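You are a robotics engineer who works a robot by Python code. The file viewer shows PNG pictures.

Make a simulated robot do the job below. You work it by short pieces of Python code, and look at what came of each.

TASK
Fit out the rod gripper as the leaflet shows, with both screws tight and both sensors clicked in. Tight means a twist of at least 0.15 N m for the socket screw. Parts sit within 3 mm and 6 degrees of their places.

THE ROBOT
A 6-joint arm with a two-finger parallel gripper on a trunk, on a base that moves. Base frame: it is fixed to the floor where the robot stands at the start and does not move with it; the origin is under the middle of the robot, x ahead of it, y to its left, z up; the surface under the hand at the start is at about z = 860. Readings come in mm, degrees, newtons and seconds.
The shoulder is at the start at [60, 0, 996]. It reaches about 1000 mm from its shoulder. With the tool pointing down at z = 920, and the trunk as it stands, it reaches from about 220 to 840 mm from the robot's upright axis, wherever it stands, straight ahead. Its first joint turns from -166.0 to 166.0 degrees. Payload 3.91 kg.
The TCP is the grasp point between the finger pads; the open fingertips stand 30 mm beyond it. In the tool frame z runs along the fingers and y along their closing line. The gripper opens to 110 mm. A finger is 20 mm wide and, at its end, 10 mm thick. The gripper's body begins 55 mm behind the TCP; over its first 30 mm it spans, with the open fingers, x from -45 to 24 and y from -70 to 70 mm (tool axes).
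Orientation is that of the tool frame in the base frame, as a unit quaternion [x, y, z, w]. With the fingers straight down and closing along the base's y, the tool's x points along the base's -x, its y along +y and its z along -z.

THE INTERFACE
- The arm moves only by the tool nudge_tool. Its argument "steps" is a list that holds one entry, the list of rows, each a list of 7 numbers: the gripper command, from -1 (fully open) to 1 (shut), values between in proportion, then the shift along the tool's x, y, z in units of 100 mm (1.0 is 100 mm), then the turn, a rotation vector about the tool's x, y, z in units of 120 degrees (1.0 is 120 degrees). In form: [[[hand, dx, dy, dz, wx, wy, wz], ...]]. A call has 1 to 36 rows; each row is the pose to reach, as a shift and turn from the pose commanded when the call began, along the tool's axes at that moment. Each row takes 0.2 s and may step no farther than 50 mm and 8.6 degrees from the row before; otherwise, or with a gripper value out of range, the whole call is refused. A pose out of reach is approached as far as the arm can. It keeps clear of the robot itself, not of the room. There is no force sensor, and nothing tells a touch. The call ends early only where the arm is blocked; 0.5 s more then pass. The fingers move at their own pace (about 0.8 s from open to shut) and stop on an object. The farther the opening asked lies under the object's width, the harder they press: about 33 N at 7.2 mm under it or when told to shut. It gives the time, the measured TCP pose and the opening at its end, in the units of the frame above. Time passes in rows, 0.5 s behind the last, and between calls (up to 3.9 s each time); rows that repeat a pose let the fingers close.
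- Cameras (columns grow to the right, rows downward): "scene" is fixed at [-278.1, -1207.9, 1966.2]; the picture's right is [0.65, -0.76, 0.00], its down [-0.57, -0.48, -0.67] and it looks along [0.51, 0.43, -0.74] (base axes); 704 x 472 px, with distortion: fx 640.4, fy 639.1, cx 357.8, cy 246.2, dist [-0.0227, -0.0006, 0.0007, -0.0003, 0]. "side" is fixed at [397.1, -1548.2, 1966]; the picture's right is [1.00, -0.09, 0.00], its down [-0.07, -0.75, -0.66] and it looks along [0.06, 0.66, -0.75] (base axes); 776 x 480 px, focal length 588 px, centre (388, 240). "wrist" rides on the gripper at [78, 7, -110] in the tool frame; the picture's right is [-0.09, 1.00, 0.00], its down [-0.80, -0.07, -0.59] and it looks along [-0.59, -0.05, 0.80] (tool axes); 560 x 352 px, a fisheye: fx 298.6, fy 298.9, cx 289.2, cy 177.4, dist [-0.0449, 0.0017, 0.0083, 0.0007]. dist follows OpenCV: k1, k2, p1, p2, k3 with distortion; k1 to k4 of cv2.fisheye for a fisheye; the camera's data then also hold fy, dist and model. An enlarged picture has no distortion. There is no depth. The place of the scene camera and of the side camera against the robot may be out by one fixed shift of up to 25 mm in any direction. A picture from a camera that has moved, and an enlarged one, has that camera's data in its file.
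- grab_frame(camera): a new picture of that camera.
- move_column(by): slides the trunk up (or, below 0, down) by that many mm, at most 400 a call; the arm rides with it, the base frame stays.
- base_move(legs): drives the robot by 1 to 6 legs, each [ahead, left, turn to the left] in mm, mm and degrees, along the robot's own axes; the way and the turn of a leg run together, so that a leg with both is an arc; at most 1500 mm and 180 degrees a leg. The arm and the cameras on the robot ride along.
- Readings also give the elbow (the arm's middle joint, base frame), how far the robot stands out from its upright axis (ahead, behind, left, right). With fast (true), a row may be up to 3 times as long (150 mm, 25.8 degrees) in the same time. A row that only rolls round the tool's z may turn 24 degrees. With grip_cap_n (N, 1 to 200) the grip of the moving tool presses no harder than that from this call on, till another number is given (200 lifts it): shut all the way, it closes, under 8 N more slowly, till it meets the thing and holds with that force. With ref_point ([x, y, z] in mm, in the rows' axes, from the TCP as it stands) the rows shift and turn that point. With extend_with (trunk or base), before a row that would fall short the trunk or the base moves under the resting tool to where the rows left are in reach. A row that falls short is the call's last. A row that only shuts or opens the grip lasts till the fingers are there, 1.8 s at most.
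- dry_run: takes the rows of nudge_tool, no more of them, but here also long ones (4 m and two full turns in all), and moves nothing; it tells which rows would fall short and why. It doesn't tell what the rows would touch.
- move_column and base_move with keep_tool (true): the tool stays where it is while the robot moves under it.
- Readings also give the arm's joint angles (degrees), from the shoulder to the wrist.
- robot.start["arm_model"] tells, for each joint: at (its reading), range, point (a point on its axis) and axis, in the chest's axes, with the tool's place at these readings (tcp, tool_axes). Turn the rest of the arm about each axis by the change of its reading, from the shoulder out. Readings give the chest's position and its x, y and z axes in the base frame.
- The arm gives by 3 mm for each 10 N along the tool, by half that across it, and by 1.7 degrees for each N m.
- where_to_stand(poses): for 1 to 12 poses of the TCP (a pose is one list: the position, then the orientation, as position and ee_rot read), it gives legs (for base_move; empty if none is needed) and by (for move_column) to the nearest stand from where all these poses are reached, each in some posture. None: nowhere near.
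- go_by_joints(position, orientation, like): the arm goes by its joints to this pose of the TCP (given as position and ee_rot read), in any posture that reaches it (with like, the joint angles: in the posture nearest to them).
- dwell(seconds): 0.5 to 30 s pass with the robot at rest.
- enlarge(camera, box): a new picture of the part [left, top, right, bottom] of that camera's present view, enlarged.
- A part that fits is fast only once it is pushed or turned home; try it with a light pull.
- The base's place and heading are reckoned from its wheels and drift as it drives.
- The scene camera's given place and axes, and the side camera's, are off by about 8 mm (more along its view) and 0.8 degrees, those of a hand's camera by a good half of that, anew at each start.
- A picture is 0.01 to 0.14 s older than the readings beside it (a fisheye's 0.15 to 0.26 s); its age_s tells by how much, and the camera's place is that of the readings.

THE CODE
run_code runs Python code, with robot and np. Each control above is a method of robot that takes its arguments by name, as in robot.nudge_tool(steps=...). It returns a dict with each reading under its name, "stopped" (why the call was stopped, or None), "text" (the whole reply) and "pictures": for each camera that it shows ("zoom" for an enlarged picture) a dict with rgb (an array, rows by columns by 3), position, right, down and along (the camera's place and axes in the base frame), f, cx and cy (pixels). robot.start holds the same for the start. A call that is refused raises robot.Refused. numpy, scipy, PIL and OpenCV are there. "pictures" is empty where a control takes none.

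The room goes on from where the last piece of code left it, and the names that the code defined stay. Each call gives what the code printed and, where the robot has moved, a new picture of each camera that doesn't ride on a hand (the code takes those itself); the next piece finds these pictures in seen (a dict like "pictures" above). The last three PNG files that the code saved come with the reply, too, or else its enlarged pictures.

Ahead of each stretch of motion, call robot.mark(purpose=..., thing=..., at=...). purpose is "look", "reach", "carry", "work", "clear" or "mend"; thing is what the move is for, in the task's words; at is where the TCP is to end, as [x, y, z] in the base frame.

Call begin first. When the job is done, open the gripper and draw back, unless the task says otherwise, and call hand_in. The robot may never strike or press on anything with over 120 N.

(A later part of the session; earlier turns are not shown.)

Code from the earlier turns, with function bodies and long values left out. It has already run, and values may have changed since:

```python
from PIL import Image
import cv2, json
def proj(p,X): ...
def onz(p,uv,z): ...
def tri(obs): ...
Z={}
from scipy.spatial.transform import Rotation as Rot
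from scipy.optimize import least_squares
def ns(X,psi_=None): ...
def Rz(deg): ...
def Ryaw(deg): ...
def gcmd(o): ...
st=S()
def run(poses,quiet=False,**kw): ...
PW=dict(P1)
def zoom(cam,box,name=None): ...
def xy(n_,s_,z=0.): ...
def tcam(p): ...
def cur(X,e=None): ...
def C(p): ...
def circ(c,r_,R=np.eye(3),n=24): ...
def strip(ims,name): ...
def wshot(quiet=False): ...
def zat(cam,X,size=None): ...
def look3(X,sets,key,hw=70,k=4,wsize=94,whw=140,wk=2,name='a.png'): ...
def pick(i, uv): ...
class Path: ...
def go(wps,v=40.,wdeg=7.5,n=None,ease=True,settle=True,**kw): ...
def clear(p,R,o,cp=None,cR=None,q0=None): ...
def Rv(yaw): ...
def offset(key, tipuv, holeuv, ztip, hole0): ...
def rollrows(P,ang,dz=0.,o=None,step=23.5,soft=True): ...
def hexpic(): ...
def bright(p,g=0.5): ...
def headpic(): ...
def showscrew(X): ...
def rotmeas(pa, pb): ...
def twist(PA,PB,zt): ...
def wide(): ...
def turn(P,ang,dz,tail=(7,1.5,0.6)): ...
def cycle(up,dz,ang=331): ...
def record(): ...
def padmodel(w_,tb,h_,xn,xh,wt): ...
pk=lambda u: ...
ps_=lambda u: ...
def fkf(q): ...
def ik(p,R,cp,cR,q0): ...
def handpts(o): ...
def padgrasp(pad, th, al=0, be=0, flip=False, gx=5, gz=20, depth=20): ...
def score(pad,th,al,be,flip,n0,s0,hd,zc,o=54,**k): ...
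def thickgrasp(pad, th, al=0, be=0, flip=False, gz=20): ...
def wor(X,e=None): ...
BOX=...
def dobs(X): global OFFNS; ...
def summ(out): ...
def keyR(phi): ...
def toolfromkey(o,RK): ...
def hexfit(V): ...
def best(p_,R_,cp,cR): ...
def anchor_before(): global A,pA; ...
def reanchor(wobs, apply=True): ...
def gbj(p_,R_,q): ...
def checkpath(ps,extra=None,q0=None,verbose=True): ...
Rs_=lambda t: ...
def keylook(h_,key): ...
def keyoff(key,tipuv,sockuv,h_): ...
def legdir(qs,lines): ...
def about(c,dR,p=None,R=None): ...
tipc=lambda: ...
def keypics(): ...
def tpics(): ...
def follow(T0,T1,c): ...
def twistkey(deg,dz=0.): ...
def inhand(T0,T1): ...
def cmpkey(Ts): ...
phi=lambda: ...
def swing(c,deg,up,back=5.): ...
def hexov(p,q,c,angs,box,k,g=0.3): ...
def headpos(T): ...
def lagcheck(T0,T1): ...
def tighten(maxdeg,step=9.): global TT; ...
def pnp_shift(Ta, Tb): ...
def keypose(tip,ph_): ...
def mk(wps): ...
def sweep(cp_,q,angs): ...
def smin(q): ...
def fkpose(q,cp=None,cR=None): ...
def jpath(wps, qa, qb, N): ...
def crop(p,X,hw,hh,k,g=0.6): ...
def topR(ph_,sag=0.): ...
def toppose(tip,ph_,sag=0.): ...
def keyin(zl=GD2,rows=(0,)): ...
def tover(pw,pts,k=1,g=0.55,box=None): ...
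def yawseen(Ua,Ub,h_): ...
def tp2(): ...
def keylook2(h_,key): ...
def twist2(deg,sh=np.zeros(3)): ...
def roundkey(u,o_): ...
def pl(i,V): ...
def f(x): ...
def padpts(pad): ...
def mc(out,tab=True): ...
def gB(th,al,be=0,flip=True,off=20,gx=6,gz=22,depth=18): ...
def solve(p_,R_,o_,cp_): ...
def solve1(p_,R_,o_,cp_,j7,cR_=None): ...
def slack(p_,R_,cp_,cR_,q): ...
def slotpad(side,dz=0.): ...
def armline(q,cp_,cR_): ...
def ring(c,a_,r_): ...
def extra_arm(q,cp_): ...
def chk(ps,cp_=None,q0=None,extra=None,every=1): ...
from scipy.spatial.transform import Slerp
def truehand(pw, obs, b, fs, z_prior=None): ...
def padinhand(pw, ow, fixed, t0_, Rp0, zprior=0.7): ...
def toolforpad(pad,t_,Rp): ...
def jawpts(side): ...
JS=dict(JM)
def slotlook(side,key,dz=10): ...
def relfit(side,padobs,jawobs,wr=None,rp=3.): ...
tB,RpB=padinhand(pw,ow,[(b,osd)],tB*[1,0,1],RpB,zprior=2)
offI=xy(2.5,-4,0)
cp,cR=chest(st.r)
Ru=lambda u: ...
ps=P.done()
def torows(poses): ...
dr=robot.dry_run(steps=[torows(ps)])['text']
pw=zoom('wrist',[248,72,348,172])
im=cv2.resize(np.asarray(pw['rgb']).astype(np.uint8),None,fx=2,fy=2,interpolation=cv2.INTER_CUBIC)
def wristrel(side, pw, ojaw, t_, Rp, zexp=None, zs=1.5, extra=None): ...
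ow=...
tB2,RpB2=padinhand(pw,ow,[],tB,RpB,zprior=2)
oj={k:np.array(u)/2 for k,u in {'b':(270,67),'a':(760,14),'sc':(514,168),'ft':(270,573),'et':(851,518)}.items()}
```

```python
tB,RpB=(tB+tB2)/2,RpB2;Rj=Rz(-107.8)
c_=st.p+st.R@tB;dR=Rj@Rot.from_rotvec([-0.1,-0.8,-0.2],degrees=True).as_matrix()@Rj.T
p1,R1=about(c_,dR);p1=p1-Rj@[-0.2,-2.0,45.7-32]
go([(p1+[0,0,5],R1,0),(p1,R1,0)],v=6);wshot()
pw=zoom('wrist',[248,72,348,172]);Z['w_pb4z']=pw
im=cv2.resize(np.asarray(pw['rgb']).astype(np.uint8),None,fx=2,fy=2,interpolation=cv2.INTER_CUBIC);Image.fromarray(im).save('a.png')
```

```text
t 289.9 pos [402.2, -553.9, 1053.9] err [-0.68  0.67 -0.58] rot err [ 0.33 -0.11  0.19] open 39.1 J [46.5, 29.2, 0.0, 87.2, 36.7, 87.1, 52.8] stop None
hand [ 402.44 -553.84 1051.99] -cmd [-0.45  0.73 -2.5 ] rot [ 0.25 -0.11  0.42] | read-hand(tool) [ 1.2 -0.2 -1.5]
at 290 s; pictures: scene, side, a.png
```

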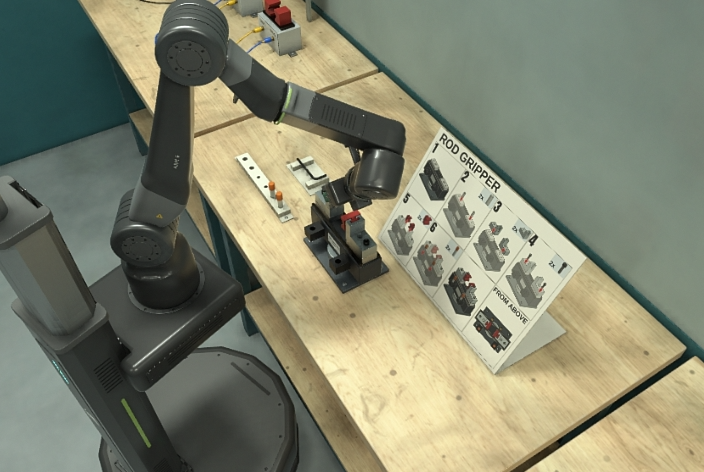

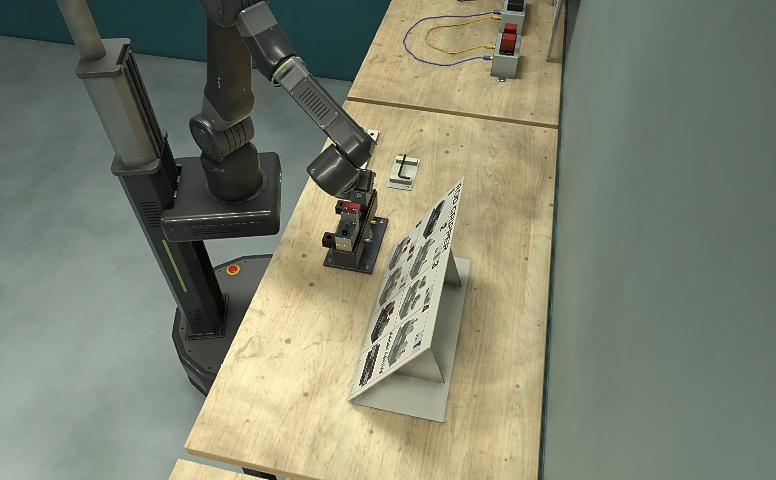

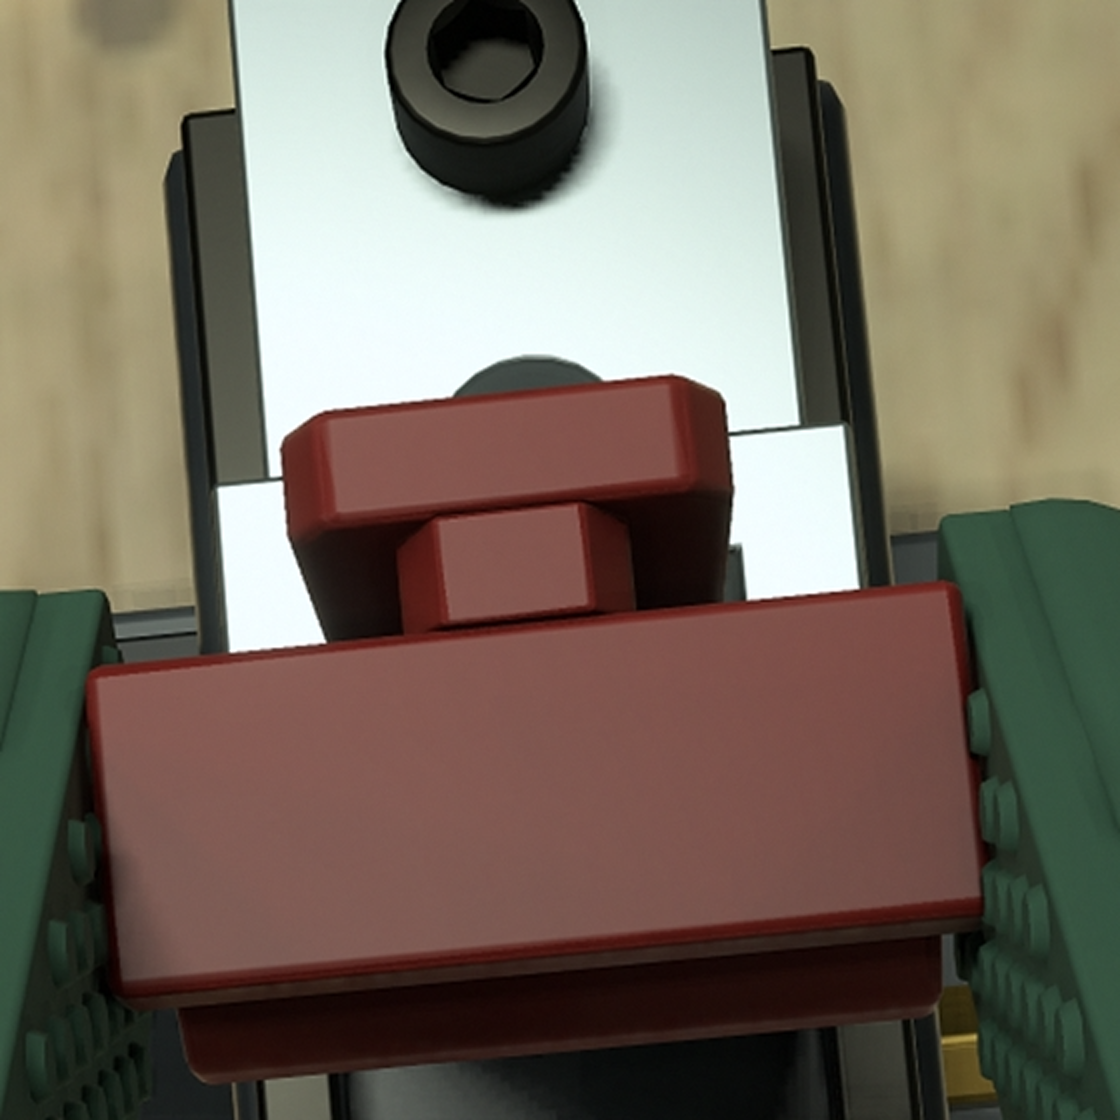

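```python
JS['sc']=(-24.1,-0.55,8.0)
oj={k:np.array(u)/2 for k,u in {'sc':(486,47),'ft':(215,485),'et':(846,423),'s1':(742,544)}.items()}
wristrel('L',pw,oj,tB,RpB);d_,rel,Rjt=wristrel('L',pw,oj,tB,RpB,32,0.8)
if np.abs(d_[:2]).max()<1.3:
    p1=st.p-Rj@[d_[0],d_[1],0]*0.85;P=Path()
    for z_ in (0.8,2.5,5,8,10,10.05):P.row(p1-[0,0,z_])
    P.run();wshot()
    pw=zoom('wrist',[248,72,348,172]);Z['w_pb5z']=pw
    im=cv2.resize(np.asarray(pw['rgb']).astype(np.uint8),None,fx=2,fy=2,interpolation=cv2.INTER_CUBIC);Image.fromarray(im).save('a.png')
```

```text
pad rel. home [ 0.35 -0.9  31.79] rot [-0.2  -0.74  0.25] hand rot [ 0.3  -0.05  0.4 ] res [ 0.1  0.5 -0.  -0.5 -0.3 -1.6  0.2  1.7  0.7 -0.1  0.3  0. ]
pad rel. home [ 0.38 -0.91 31.88] rot [-0.2  -0.76  0.24] hand rot [ 0.31 -0.05  0.4 ] res [ 0.1  0.5  0.1 -0.5 -0.3 -1.6  0.2  1.7  0.8 -0.1  0.3 -0.1]
t 291.2 pos [403.4, -554.0, 1044.4] err [-0.31  0.5  -0.03] rot err [0.36 0.04 0.25] open 39.1 J [46.4, 30.1, 0.0, 87.6, 36.7, 86.0, 52.1] stop None
hand [ 403.33 -552.53 1041.71] -cmd [-0.39  1.97 -2.72] rot [ 0.34 -0.07  0.43] | read-hand(tool) [ 0.8  0.5 -2.9]
at 291 s; pictures: scene, side, a.png
```

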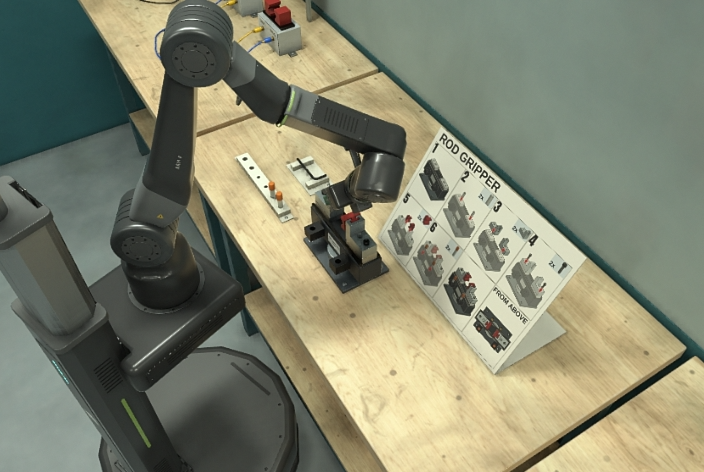

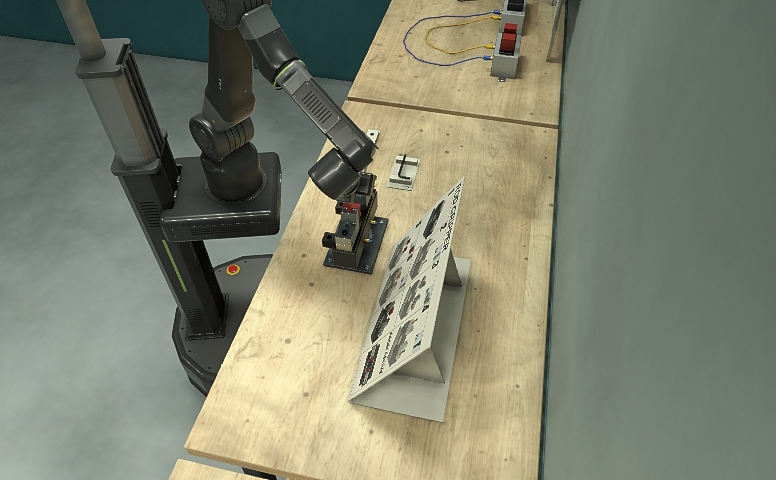

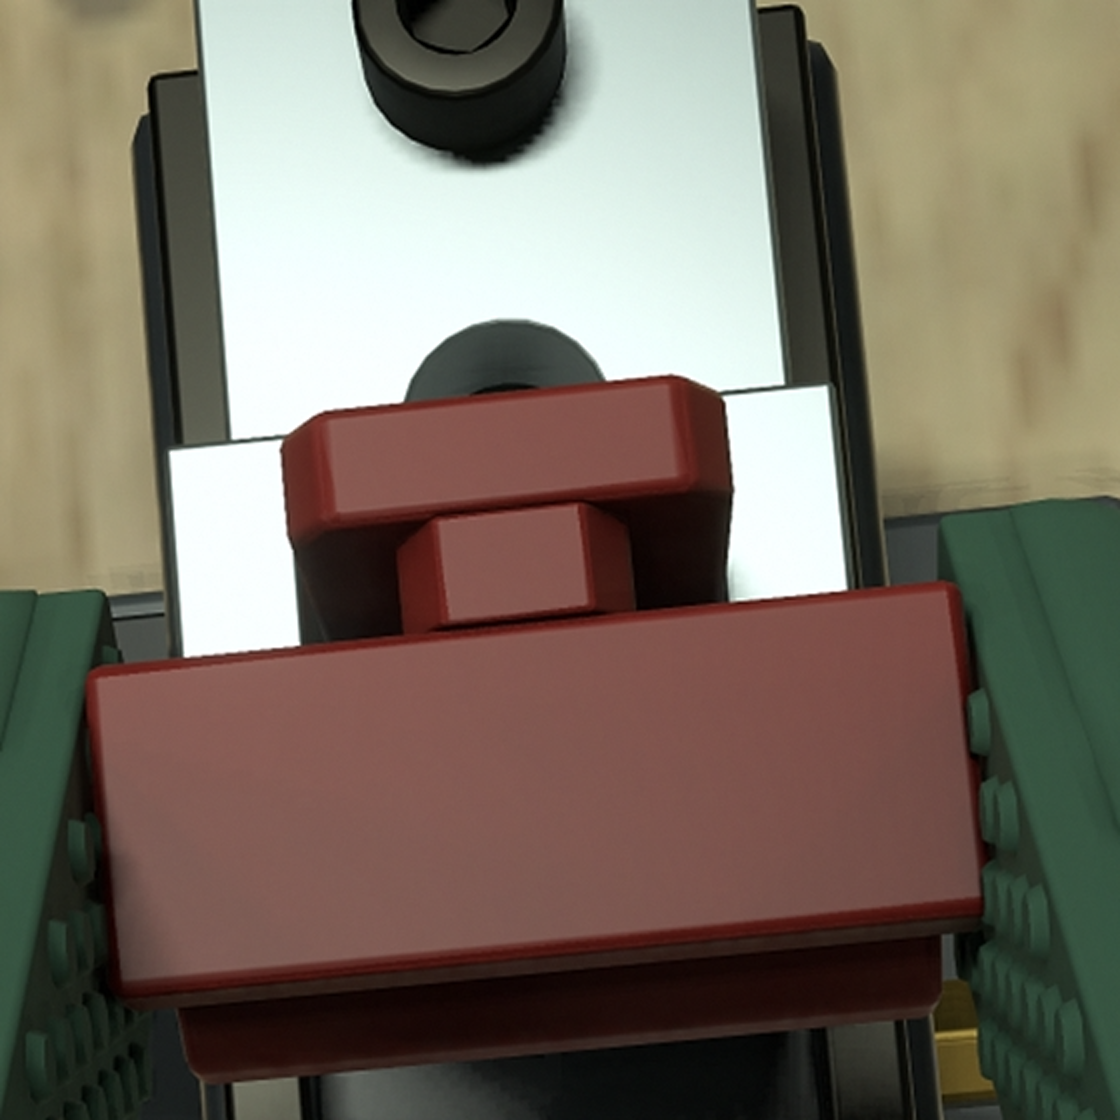

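```python
oj={k:np.array(u)/2 for k,u in {'ft':(166,448),'et':(832,382)}.items()}
d_,rel,Rjt=wristrel('L',pw,oj,tB,RpB,21.8,0.8)
pe=st.p-Rj@[d_[0]*0.7,d_[1]*0.7,0]-[0,0,d_[2]+0.3]
print({k:(round(v['fix']),v['what']) for k,v in clear(pe+offI,st.R,40,q0=st.r['joint angles'])[2].items()})
go([(pe,st.R,0)],v=5.5);wshot()
pw=zoom('wrist',[235,50,375,190]);Z['w_pb6z']=pw
im=cv2.resize(np.asarray(pw['rgb']).astype(np.uint8),None,fx=2,fy=2,interpolation=cv2.INTER_CUBIC);Image.fromarray(im).save('a.png')
```

```text
pad rel. home [-0.77  0.58 22.05] rot [-0.32 -0.35  0.49] hand rot [-0.02 -0.    0.16] res [-0.2  0.   0.2 -0.  -0.1 -0.   0.1  0.3]
{'fore': (126, 'postR'), 'body': (29, 'postR'), 'cam': (110, 'padR'), 'neck': (72, 'postR'), 'fing': (0, 'postL')}
t 292.9 pos [404.4, -555.4, 1022.9] err [ 1.24 -0.51  0.81] rot err [ 0.33 -0.11  0.19] open 39.1 J [46.6, 32.3, 0.0, 88.7, 37.0, 83.5, 49.9] stop None
hand [ 402.85 -554.54 1020.42] -cmd [-0.31  0.34 -1.66] rot [ 0.37 -0.23  0.31] | read-hand(tool) [ 1.4  1.7 -2. ]
at 293 s; pictures: scene, side, a.png
```

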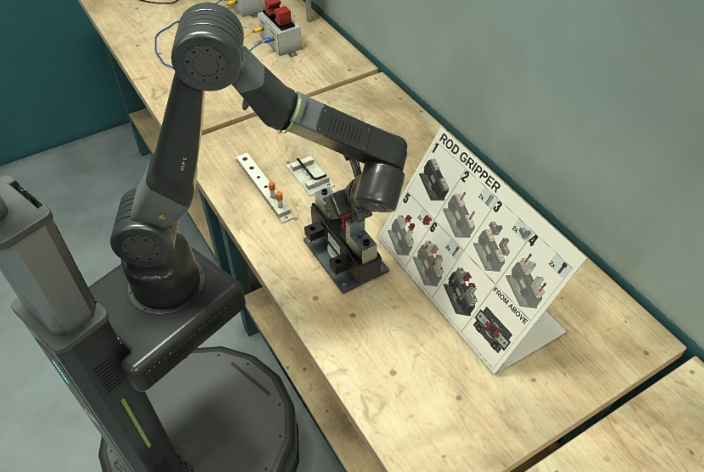

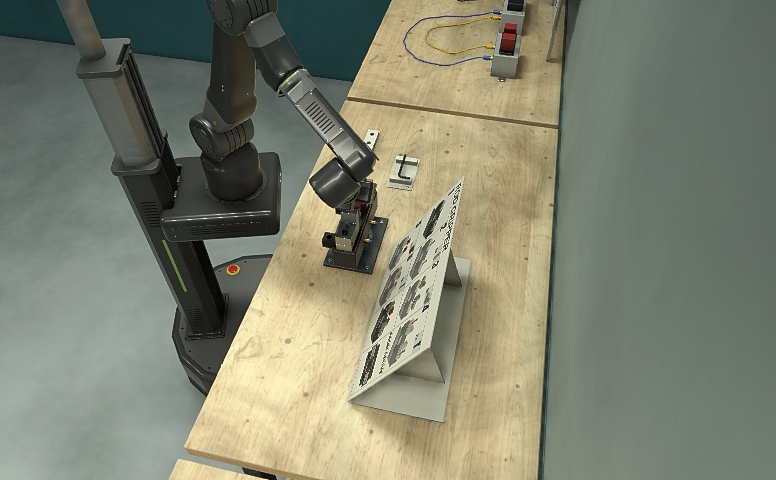

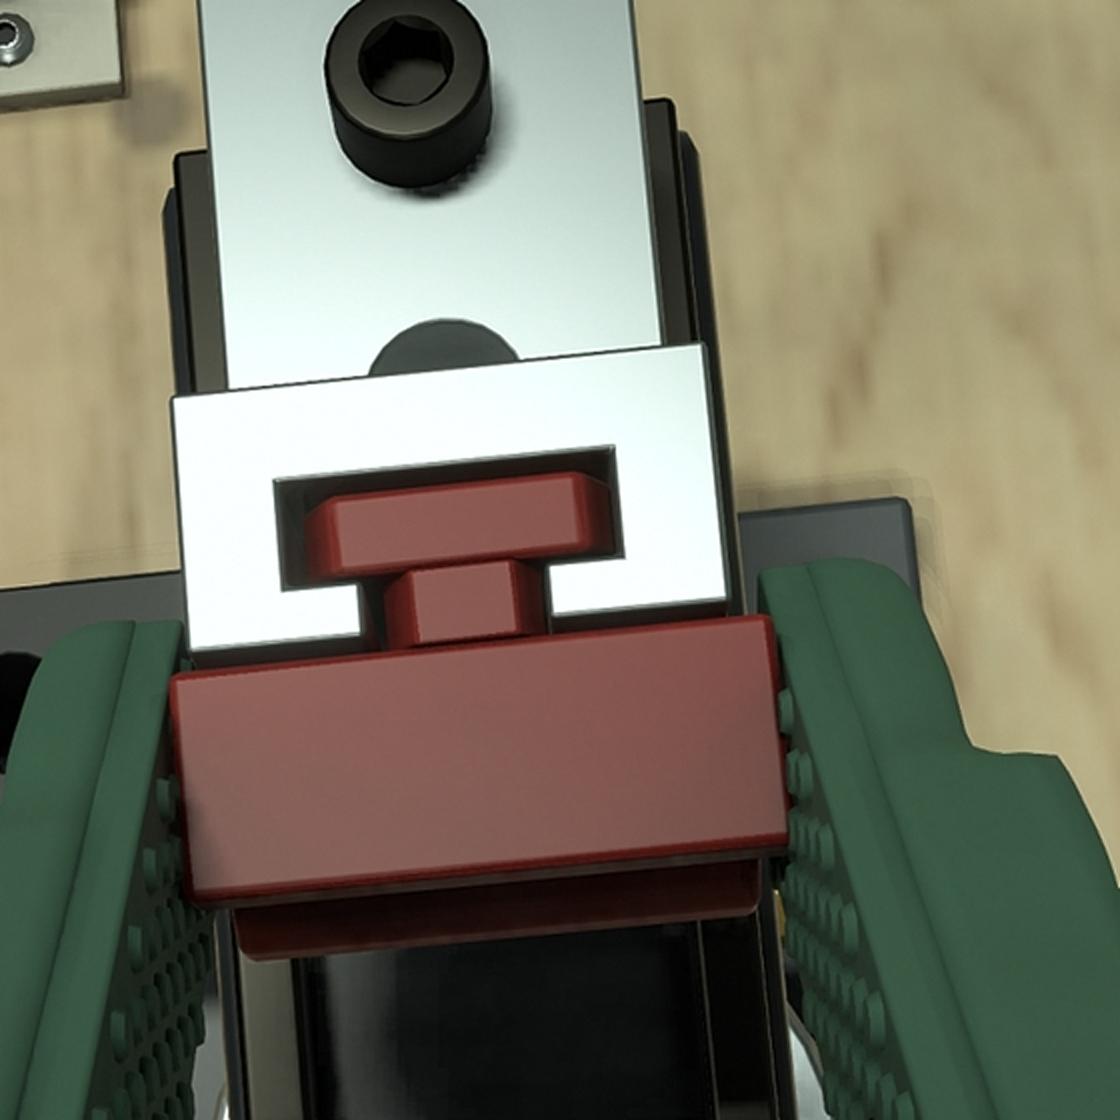

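```python
BOX['padL']=[(541,583),(386,403),(985,1016)]
for k in ('sen1','sen2','hN1','hN2'):print(k,ns(cur(PW[k])).round(1))
RS_=Ryaw(-18.1) if False else np.stack([xy(-1,0,0),xy(0,-1,0),[0,0,-1.]],1);print(np.linalg.det(RS_))
offS=xy(2.5,-4,0);S2=cur(PW['sen2']);pS=S2+[0,0,30-15]
p0_=st.p.copy();sl=Slerp([0,1],Rot.from_matrix([st.R,RS_]));print(np.degrees(Rot.from_matrix(RS_@st.R.T).magnitude()))
wps=[(p0_-st.R[:,2]*12+[0,0,14],st.R,50),(p0_-st.R[:,2]*16+xy(-6,0,46),sl(0.1).as_matrix(),50),(xy(520,350,1085),sl(0.45).as_matrix(),40),(xy(497,255,1040),sl(0.88).as_matrix(),28),(pS-offS+[0,0,48],RS_,26),(pS-offS+[0,0,32],RS_,26)]
P=Path().row(o=48).to(wps,v=32,wdeg=7.8);ps=P.done();chk([(p_+offS,R_,o_) for p_,R_,o_ in ps],cp+offS);print(len(ps))
a=zoom('scene',[420,225,530,360]);Image.fromarray(cv2.resize(np.asarray(a['rgb']).astype(np.uint8),None,fx=2,fy=2,interpolation=cv2.INTER_CUBIC)).save('a.png')
```

```text
sen1 [495.  168.8 921.5]
sen2 [495.1 209.  921.5]
hN1 [505.2 354.6 929.7]
hN2 [505.4 465.6 930.3]
1.0
98.28288498540937
[ 558.  398. 1022.] [47. 32. 89. 37. 83. 50.] e0.0 dq0 sm143 leaf 113 fing wall 396 fore fix 0 fing padL tab 132 fing br 337 ua 270
[ 559.  404. 1035.] [47. 31. 88. 36. 85. 51.] e0.0 dq2 sm144 leaf 118 fing wall 396 fore fix 0 fing padL tab 145 fing br 343 ua 270
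[ 556.  407. 1062.] [47. 28. 86. 35. 89. 50.] e0.0 dq3 sm145 leaf 134 fing wall 397 fore fix 15 fing padL tab 170 fing br 356 ua 271
[ 551.  409. 1080.] [46. 26. 85. 32. 91. 46.] e0.0 dq3 sm145 leaf 148 fing wall 396 fore fix 33 fing padL tab 187 fing br 366 ua 271
[ 546.  402. 1082.] [44. 25. 86. 29. 90. 42.] e0.0 dq4 sm145 leaf 154 body wall 397 fore fix 34 fing padL tab 188 fing br 372 ua 271
[ 539.  388. 1084.] [41. 23. 88. 26. 89. 38.] e0.0 dq4 sm144 leaf 161 body wall 401 fore fix 36 fing padL tab 188 fing br 382 ua 271
[ 532.  370. 1085.] [37. 21. 90. 24. 87. 34.] e0.0 dq3 sm140 leaf 171 body wall 409 fore fix 39 fing padL tab 188 fing br 393 ua 271
[ 525.  352. 1085.] [33. 18. 93. 22. 84. 31.] e0.0 dq3 sm135 leaf 185 body wall 418 fore fix 43 fing postL tab 188 fing br 405 ua 271
[ 520.  337. 1084.] [29. 16. 95. 19. 82. 28.] e0.0 dq3 sm130 leaf 197 body wall 428 fore fix 45 fing postL tab 187 fing br 415 ua 271
[ 515.  320. 1080.] [25. 15. 97. 17. 79. 26.] e0.0 dq4 sm124 leaf 205 body wall 440 fore fix 49 fing postL tab 183 fing br 424 ua 271
[ 511.  304. 1073.] [ 20.  13. 100.  14.  75.  24.] e0.0 dq4 sm118 leaf 214 body wall 453 fore fix 53 fing postL tab 177 fing br 431 ua 271
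[ 507.  287. 1064.] [ 15.  12. 103.  12.  71.  22.] e0.0 dq4 sm111 leaf 223 body wall 464 fore fix 55 fing jawL tab 168 fing br 438 ua 271
[ 503.  269. 1053.] [ 10.  12. 106.   9.  67.  21.] e0.0 dq5 sm105 leaf 229 body wall 472 fore fix 51 fing jawL tab 158 fing br 442 ua 271
[ 500.  251. 1040.] [  5.  12. 109.   6.  62.  21.] e0.0 dq5 sm98 leaf 234 fing wall 479 fore fix 53 fing jawL tab 147 fing br 445 ua 271
[ 497.  229. 1021.] [ -1.  13. 112.   3.  57.  23.] e0.0 dq5 sm91 leaf 240 fing wall 485 fore fix 65 fing jawL tab 128 fing br 443 ua 271
[495. 210. 993.] [ -5.  16. 115.   1.  50.  25.] e0.0 dq7 sm83 leaf 240 body wall 490 fore fix 40 fing sen tab 101 fing br 435 ua 271
[495. 209. 975.] [ -6.  18. 116.  -0.  45.  25.] e0.0 dq4 sm78 leaf 234 body wall 492 fore fix 22 fing sen tab 84 fing br 428 ua 271
[495. 209. 969.] [ -6.  19. 117.  -0.  44.  25.] e0.0 dq1 sm76 leaf 231 body wall 492 fore fix 16 fing sen tab 77 fing br 425 ua 271
[495. 209. 969.] [ -6.  19. 117.  -0.  44.  25.] e0.0 dq0 sm76 leaf 231 body wall 492 fore fix 15 fing sen tab 77 fing br 424 ua 271
worst: e 0.0 leaf,wall,fix,table,br,ua [114. 397.   0.  77. 337. 270.]
19
at 293 s; pictures: a.png
```

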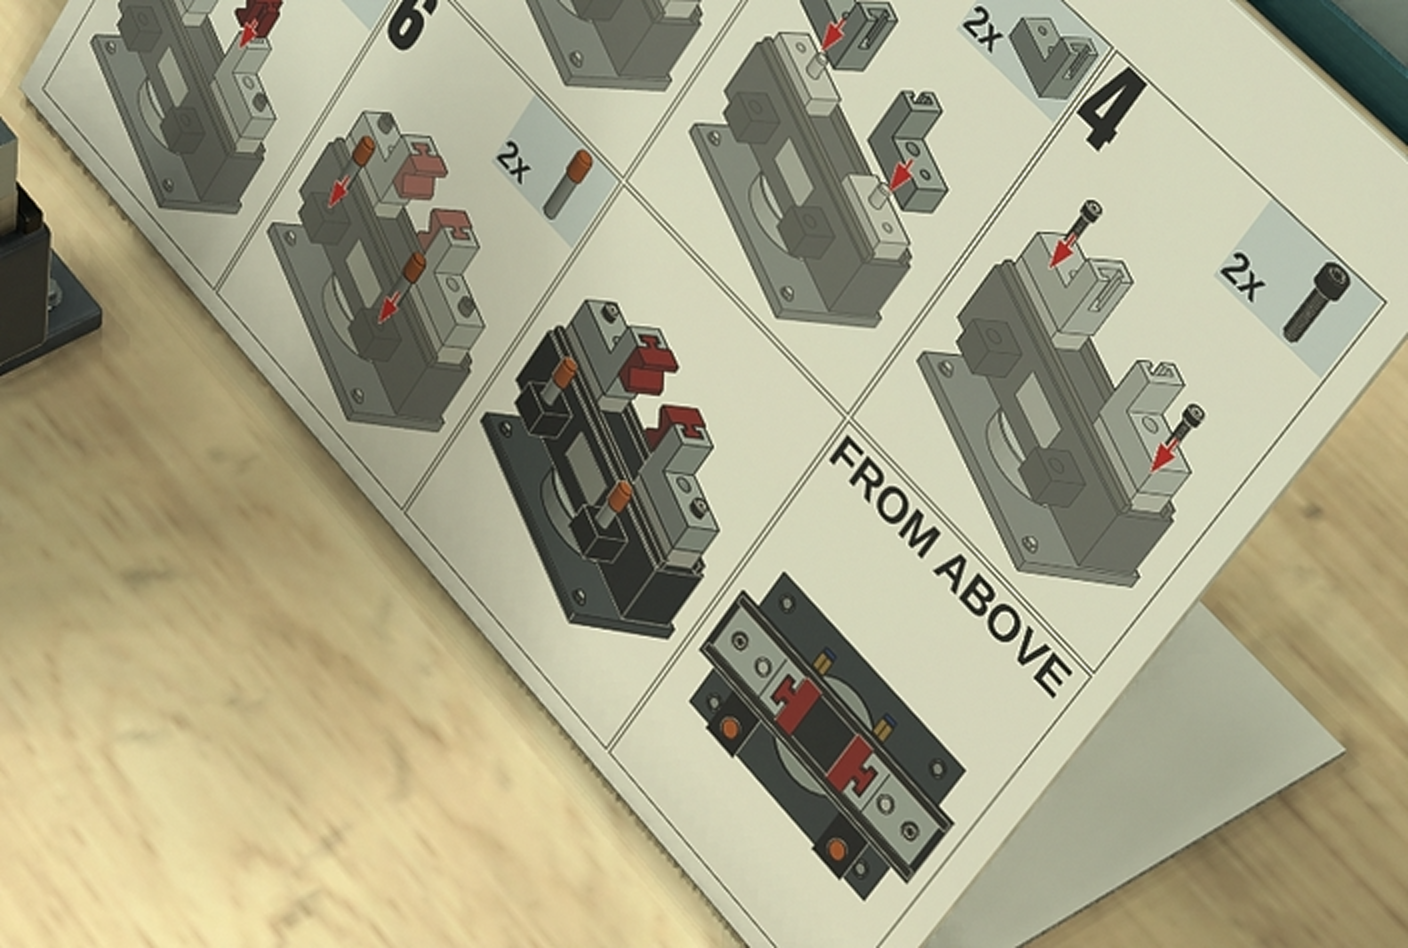

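```python
robot.mark(purpose='clear',thing='V pad in the left jaw',at=[float(v) for v in ps[2][0]])
run(ps[:3],quiet=True)
robot.mark(purpose='reach',thing='first sensor',at=[float(v) for v in pS-offS])
run(ps[3:]);wshot()
X=S2-[0,0,15];sets=[circ(S2,7),np.array([st.p+offS+st.R@[x_,y_,30] for x_ in(-10,10) for y_ in(-13,13)])]
look3(X,sets,'sn0',hw=100,k=3,wsize=130,whw=200,wk=1)
Xp=(slotpad('L')[0]+slotpad('R')[0])/2+[0,0,15];a=zat('scene',Xp);b=zat('side',Xp);Z['sc_pp'],Z['si_pp']=a,b
strip([bright(a,0.8),bright(b,0.8)],'b.png')
```

```text
t 298.1 pos [400.8, -355.1, 968.4] err [-1.22  0.38 -0.11] rot err [0.36 0.06 0.15] open 26.1 J [-5.5, 19.4, 0.0, 116.4, 0.4, 44.1, 23.4] stop None
hand [ 402.46 -355.34  966.91] -cmd [ 0.45  0.15 -1.6 ] rot [0.32 0.01 0.35] | read-hand(tool) [ 1.7 -0.3 -1.5]
sn0 boxes [[74, 99, 474, 499], [249, 127, 449, 327], [289, 139, 489, 339]]
at 298 s; pictures: scene, side, a.png, b.png
```

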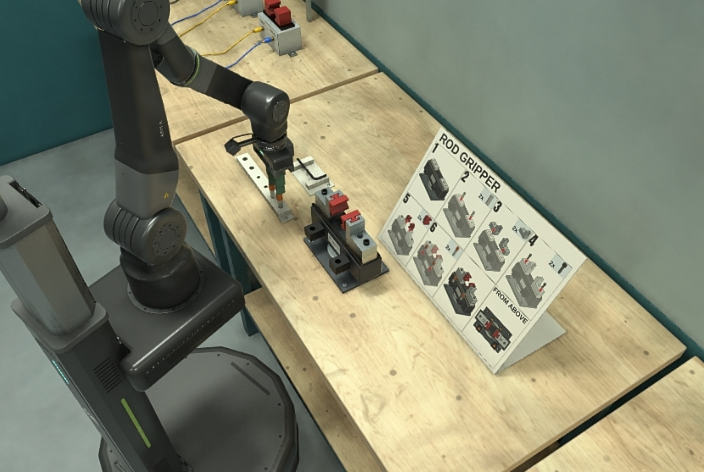

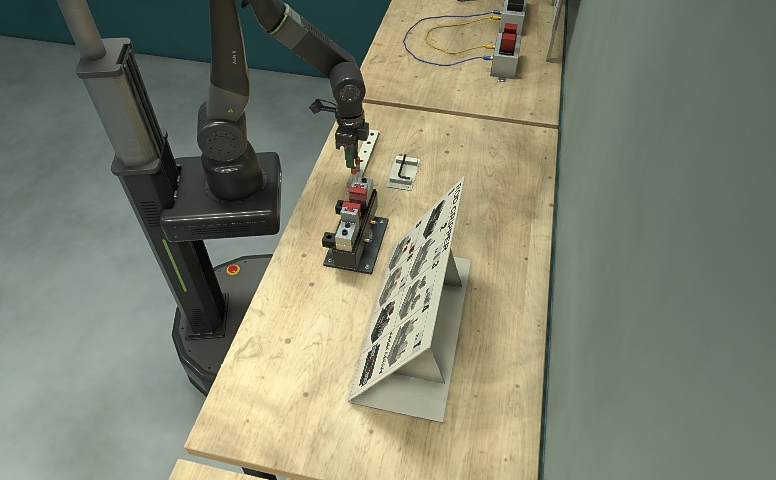

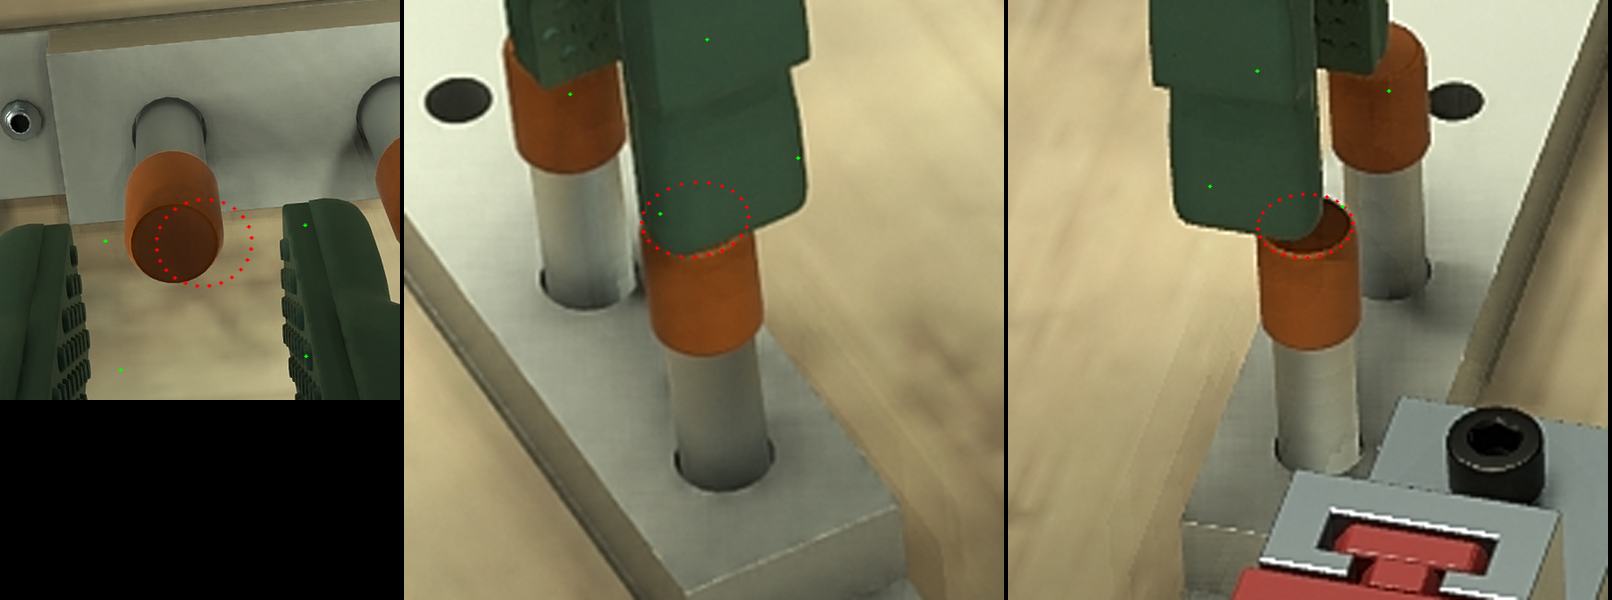

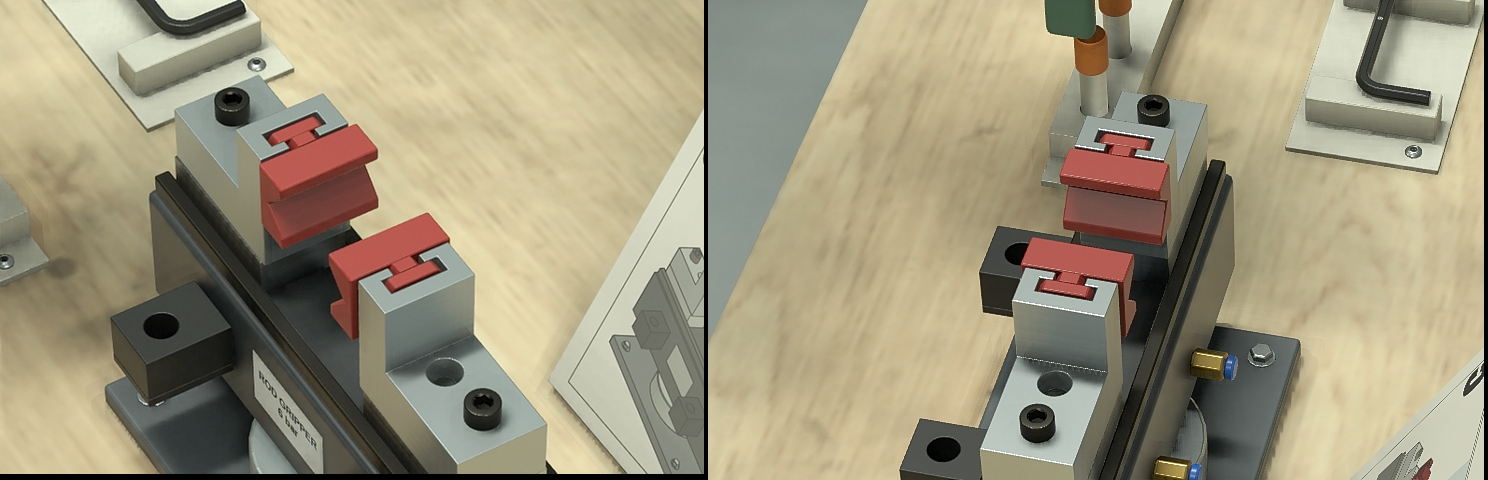

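```python
tc=tcam(st.ps[0]);zc=st.p[2]-S2[2]
top=onz(tc,pick(0,(174,243)),zc);bot=onz(tc,pick(0,(170,131)),zc+43.2);print('cap top in tool',top.round(2),'rack hole',bot.round(2),'cap dia',np.linalg.norm(onz(tc,pick(0,(125,222)),zc+5)-onz(tc,pick(0,(223,216)),zc+5)).round(1))
print('cap bottom/hole centres',[ns(tri([(C(st.ps[1]),pick(1,u1)),(C(st.ps[2]),pick(2,u2))])[0]).round(1) for u1,u2 in(((707,318),(1311,319)),((724,458),(1319,451)))])
a,b=Z['sc_pp'],Z['si_pp'];Xl=slotpad('L')[0]+[0,0,18]
ca,bxa=crop(a,Xl,100,95,4,0.7);cb,bxb=crop(b,Xl,90,95,4,0.7);strip([ca,cb],'a.png')
```

```text
cap top in tool [-2.48 -0.97 47.  ] rack hole [-2.06 -1.   90.2 ] cap dia 14.8
cap bottom/hole centres [array([495.1, 208.9, 903.1]), array([495.1, 209. , 876.6])]
at 298 s; pictures: a.png
```

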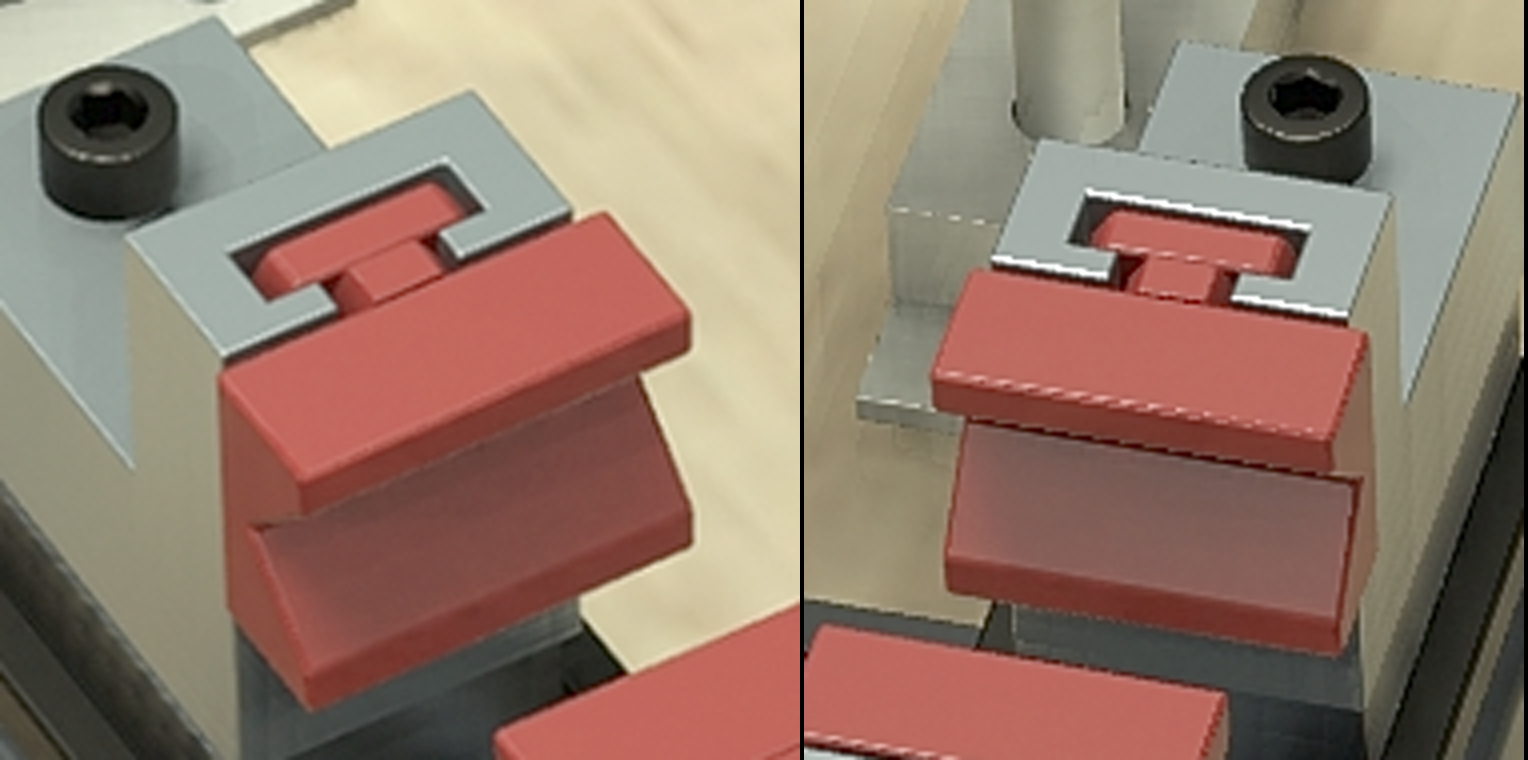

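```python
st.bx=[[0,0,-4,0],bxa,bxb];st.ks=[1,4,4];st.ps=[None,a,b]
po={1:{'BRt':(219,373),'BLt':(607,211),'VLt':(692,314),'VRt':(302,478),'VR0':(311,712),'VL0':(694,544),'BR0':(226,608)},2:{'BRt':(973,269),'BLt':(1368,335),'VLt':(1330,441),'VRt':(932,375),'VR0':(946,590),'VL0':(1338,655)}}
jo={1:{'ft':(125,237),'et':(472,90),'dt':(572,213),'ct':(224,358)},2:{'ft':(1039,139),'et':(1391,194),'dt':(1347,318),'ct':(991,262)}}
relfit('L',po,jo,rp=10)
p1=st.p+st.R@[-2.4,-1.2,0];pg_=p1-[0,0,31.5]
go([(p1-[0,0,12],st.R,26),(pg_,st.R,22)],v=14);wshot()
X=S2-[0,0,15];look3(X,[circ(S2,7)],'sn1',hw=100,k=3,wsize=130,whw=200,wk=1)
```

```text
pad rel. to home (jaw axes) [0.47 0.53 0.  ] rot [-0.11  0.2  -0.2 ] jaw yaw -0.25 rms 0.52 max 1.1
t 300.3 pos [404.3, -358.1, 936.8] err [ 0.37 -0.73 -0.21] rot err [0.36 0.06 0.15] open 22.3 J [-5.1, 24.5, 0.0, 117.8, 0.5, 37.8, 22.9] stop None
hand [ 403.45 -357.71  935.25] -cmd [-0.47 -0.34 -1.76] rot [0.43 0.17 0.36] | read-hand(tool) [-0.9 -0.1 -1.6]
sn1 boxes [[71, 95, 471, 495], [249, 127, 449, 327], [289, 139, 489, 339]]
at 300 s; pictures: scene, side, a.png
```

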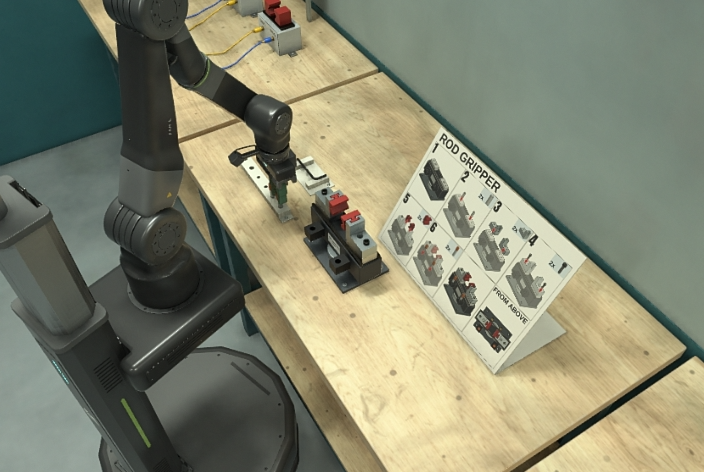

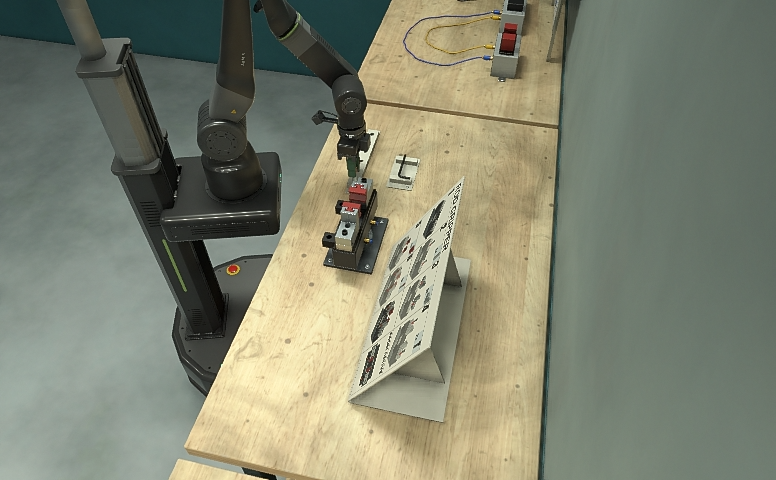

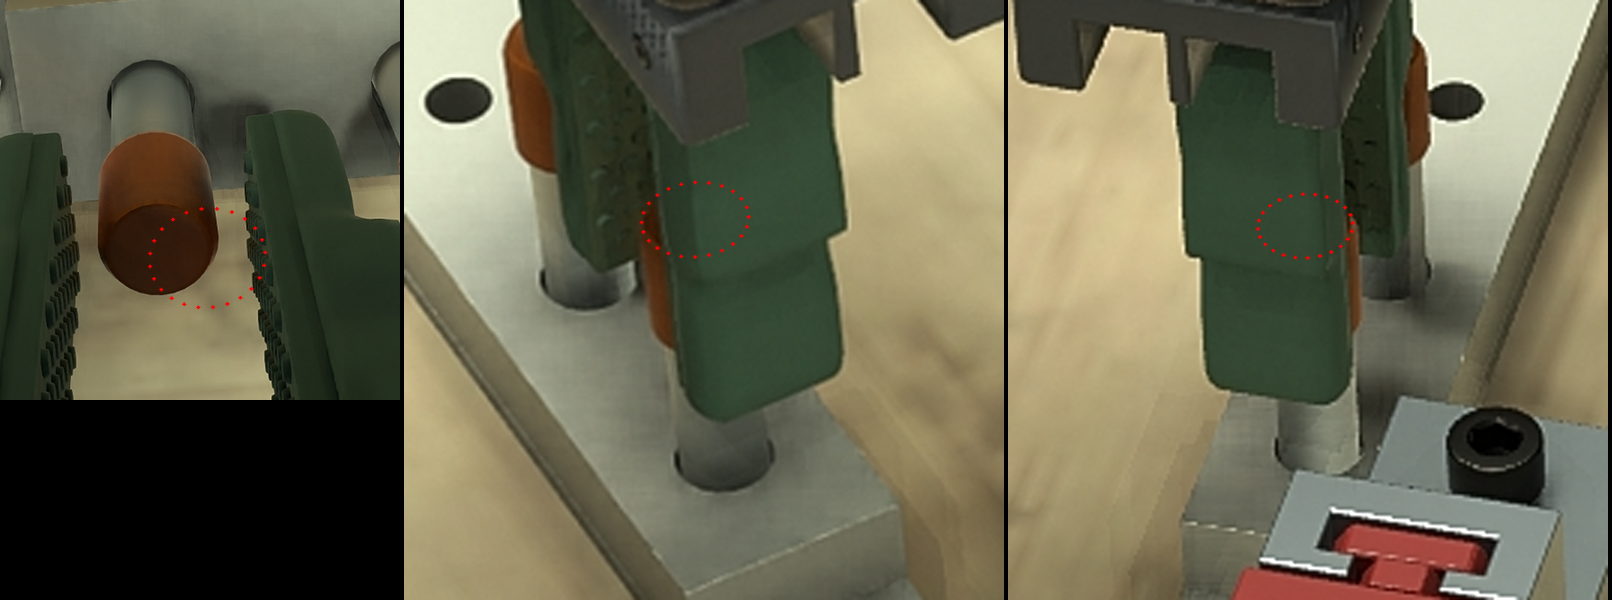

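```python
print('cap top in tool',onz(tcam(st.ps[0]),pick(0,(157,249)),15.5).round(2))
offS=S2-(st.p+[0,0,-15.5])-st.R@[0,0.0,0];print('offset here',ns(offS).round(1))
H2=cur(PW['hN2']);pH2=H2+[0,0,60+15.5+12]-offS*[1,1,0]
robot.mark(purpose='carry',thing='first sensor to the right holder',at=[float(v) for v in pH2-[0,0,32]])
pg_=st.p.copy();P=Path().row(o=0)
P.to([(pg_+[0,0,24],st.R,0),(pg_+xy(1,18,74),st.R,0),(pg_+xy(3,110,98),st.R,0),(pH2+xy(-1,-28,12),st.R,0),(pH2,st.R,0)],v=30)
ps=P.done();SEN=np.vstack([circ([0,0,z_],7) for z_ in np.linspace(15,76,6)])
BOX['sen']=[(493.8,508.8),(171.8,187),(858,921)]
chk([(p_+offS,R_,14) for p_,R_,o_ in ps[3:]],cp+offS,extra=SEN,every=2)
run(ps);wshot();look3(H2+[0,0,12],[circ(H2,6.5)],'sn2',hw=75,k=4,wsize=100,whw=150,wk=2)
```

```text
cap top in tool [ 0.43 -0.45 15.5 ]
offset here [ 0.1 -5.2 -0. ]
[ 496.  222. 1005.] [ -3.  15. 114.  -0.  51.  22.] e0.0 dq13 sm84 leaf 236 held wall 492 fore fix 38 held sen tab 67 held br 441 ua 273
[ 497.  267. 1028.] [  5.  11. 113.  -0.  56.  14.] e0.0 dq5 sm88 leaf 214 held wall 493 fore fix 41 fing jawL tab 90 held br 450 ua 273
[ 498.  329. 1035.] [ 16.  11. 111.  -0.  57.   2.] e0.0 dq5 sm91 leaf 185 held wall 493 body fix 23 held body tab 97 held br 449 ua 273
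[ 502.  387. 1033.] [ 26.  14. 109.  -0.  57.  -8.] e0.0 dq5 sm93 leaf 168 held wall 490 fore fix 20 held body tab 96 held br 437 ua 273
[ 505.  444. 1028.] [ 36.  17. 105.  -0.  57. -17.] e0.0 dq4 sm95 leaf 162 held wall 474 fore fix 17 held body tab 91 held br 420 ua 273
[ 505.  465. 1018.] [ 39.  20. 104.  -0.  56. -20.] e0.0 dq0 sm94 leaf 156 held wall 468 fore fix 11 held holdR tab 80 held br 409 ua 273
[ 505.  466. 1018.] [ 39.  20. 104.  -0.  56. -20.] e0.0 dq0 sm94 leaf 156 held wall 468 fore fix 10 held holdR tab 80 held br 409 ua 273
worst: e 0.0 leaf,wall,fix,table,br,ua [157. 469.  11.  68. 409. 273.]
t 304.9 pos [333.9, -605.2, 1016.5] err [-0.17 -0.7  -1.33] rot err [0.38 0.17 0.15] open 13.4 J [38.8, 20.3, 0.0, 104.0, 0.3, 56.0, -20.8] stop None
hand [ 335.53 -604.92 1015.09] -cmd [ 1.46 -0.43 -2.73] rot [0.36 0.09 0.38] | read-hand(tool) [ 1.5 -0.8 -1.4]
sn2 boxes [[124, 150, 424, 450], [278, 155, 428, 305], [314, 167, 464, 317]]
at 305 s; pictures: scene, side, a.png
```

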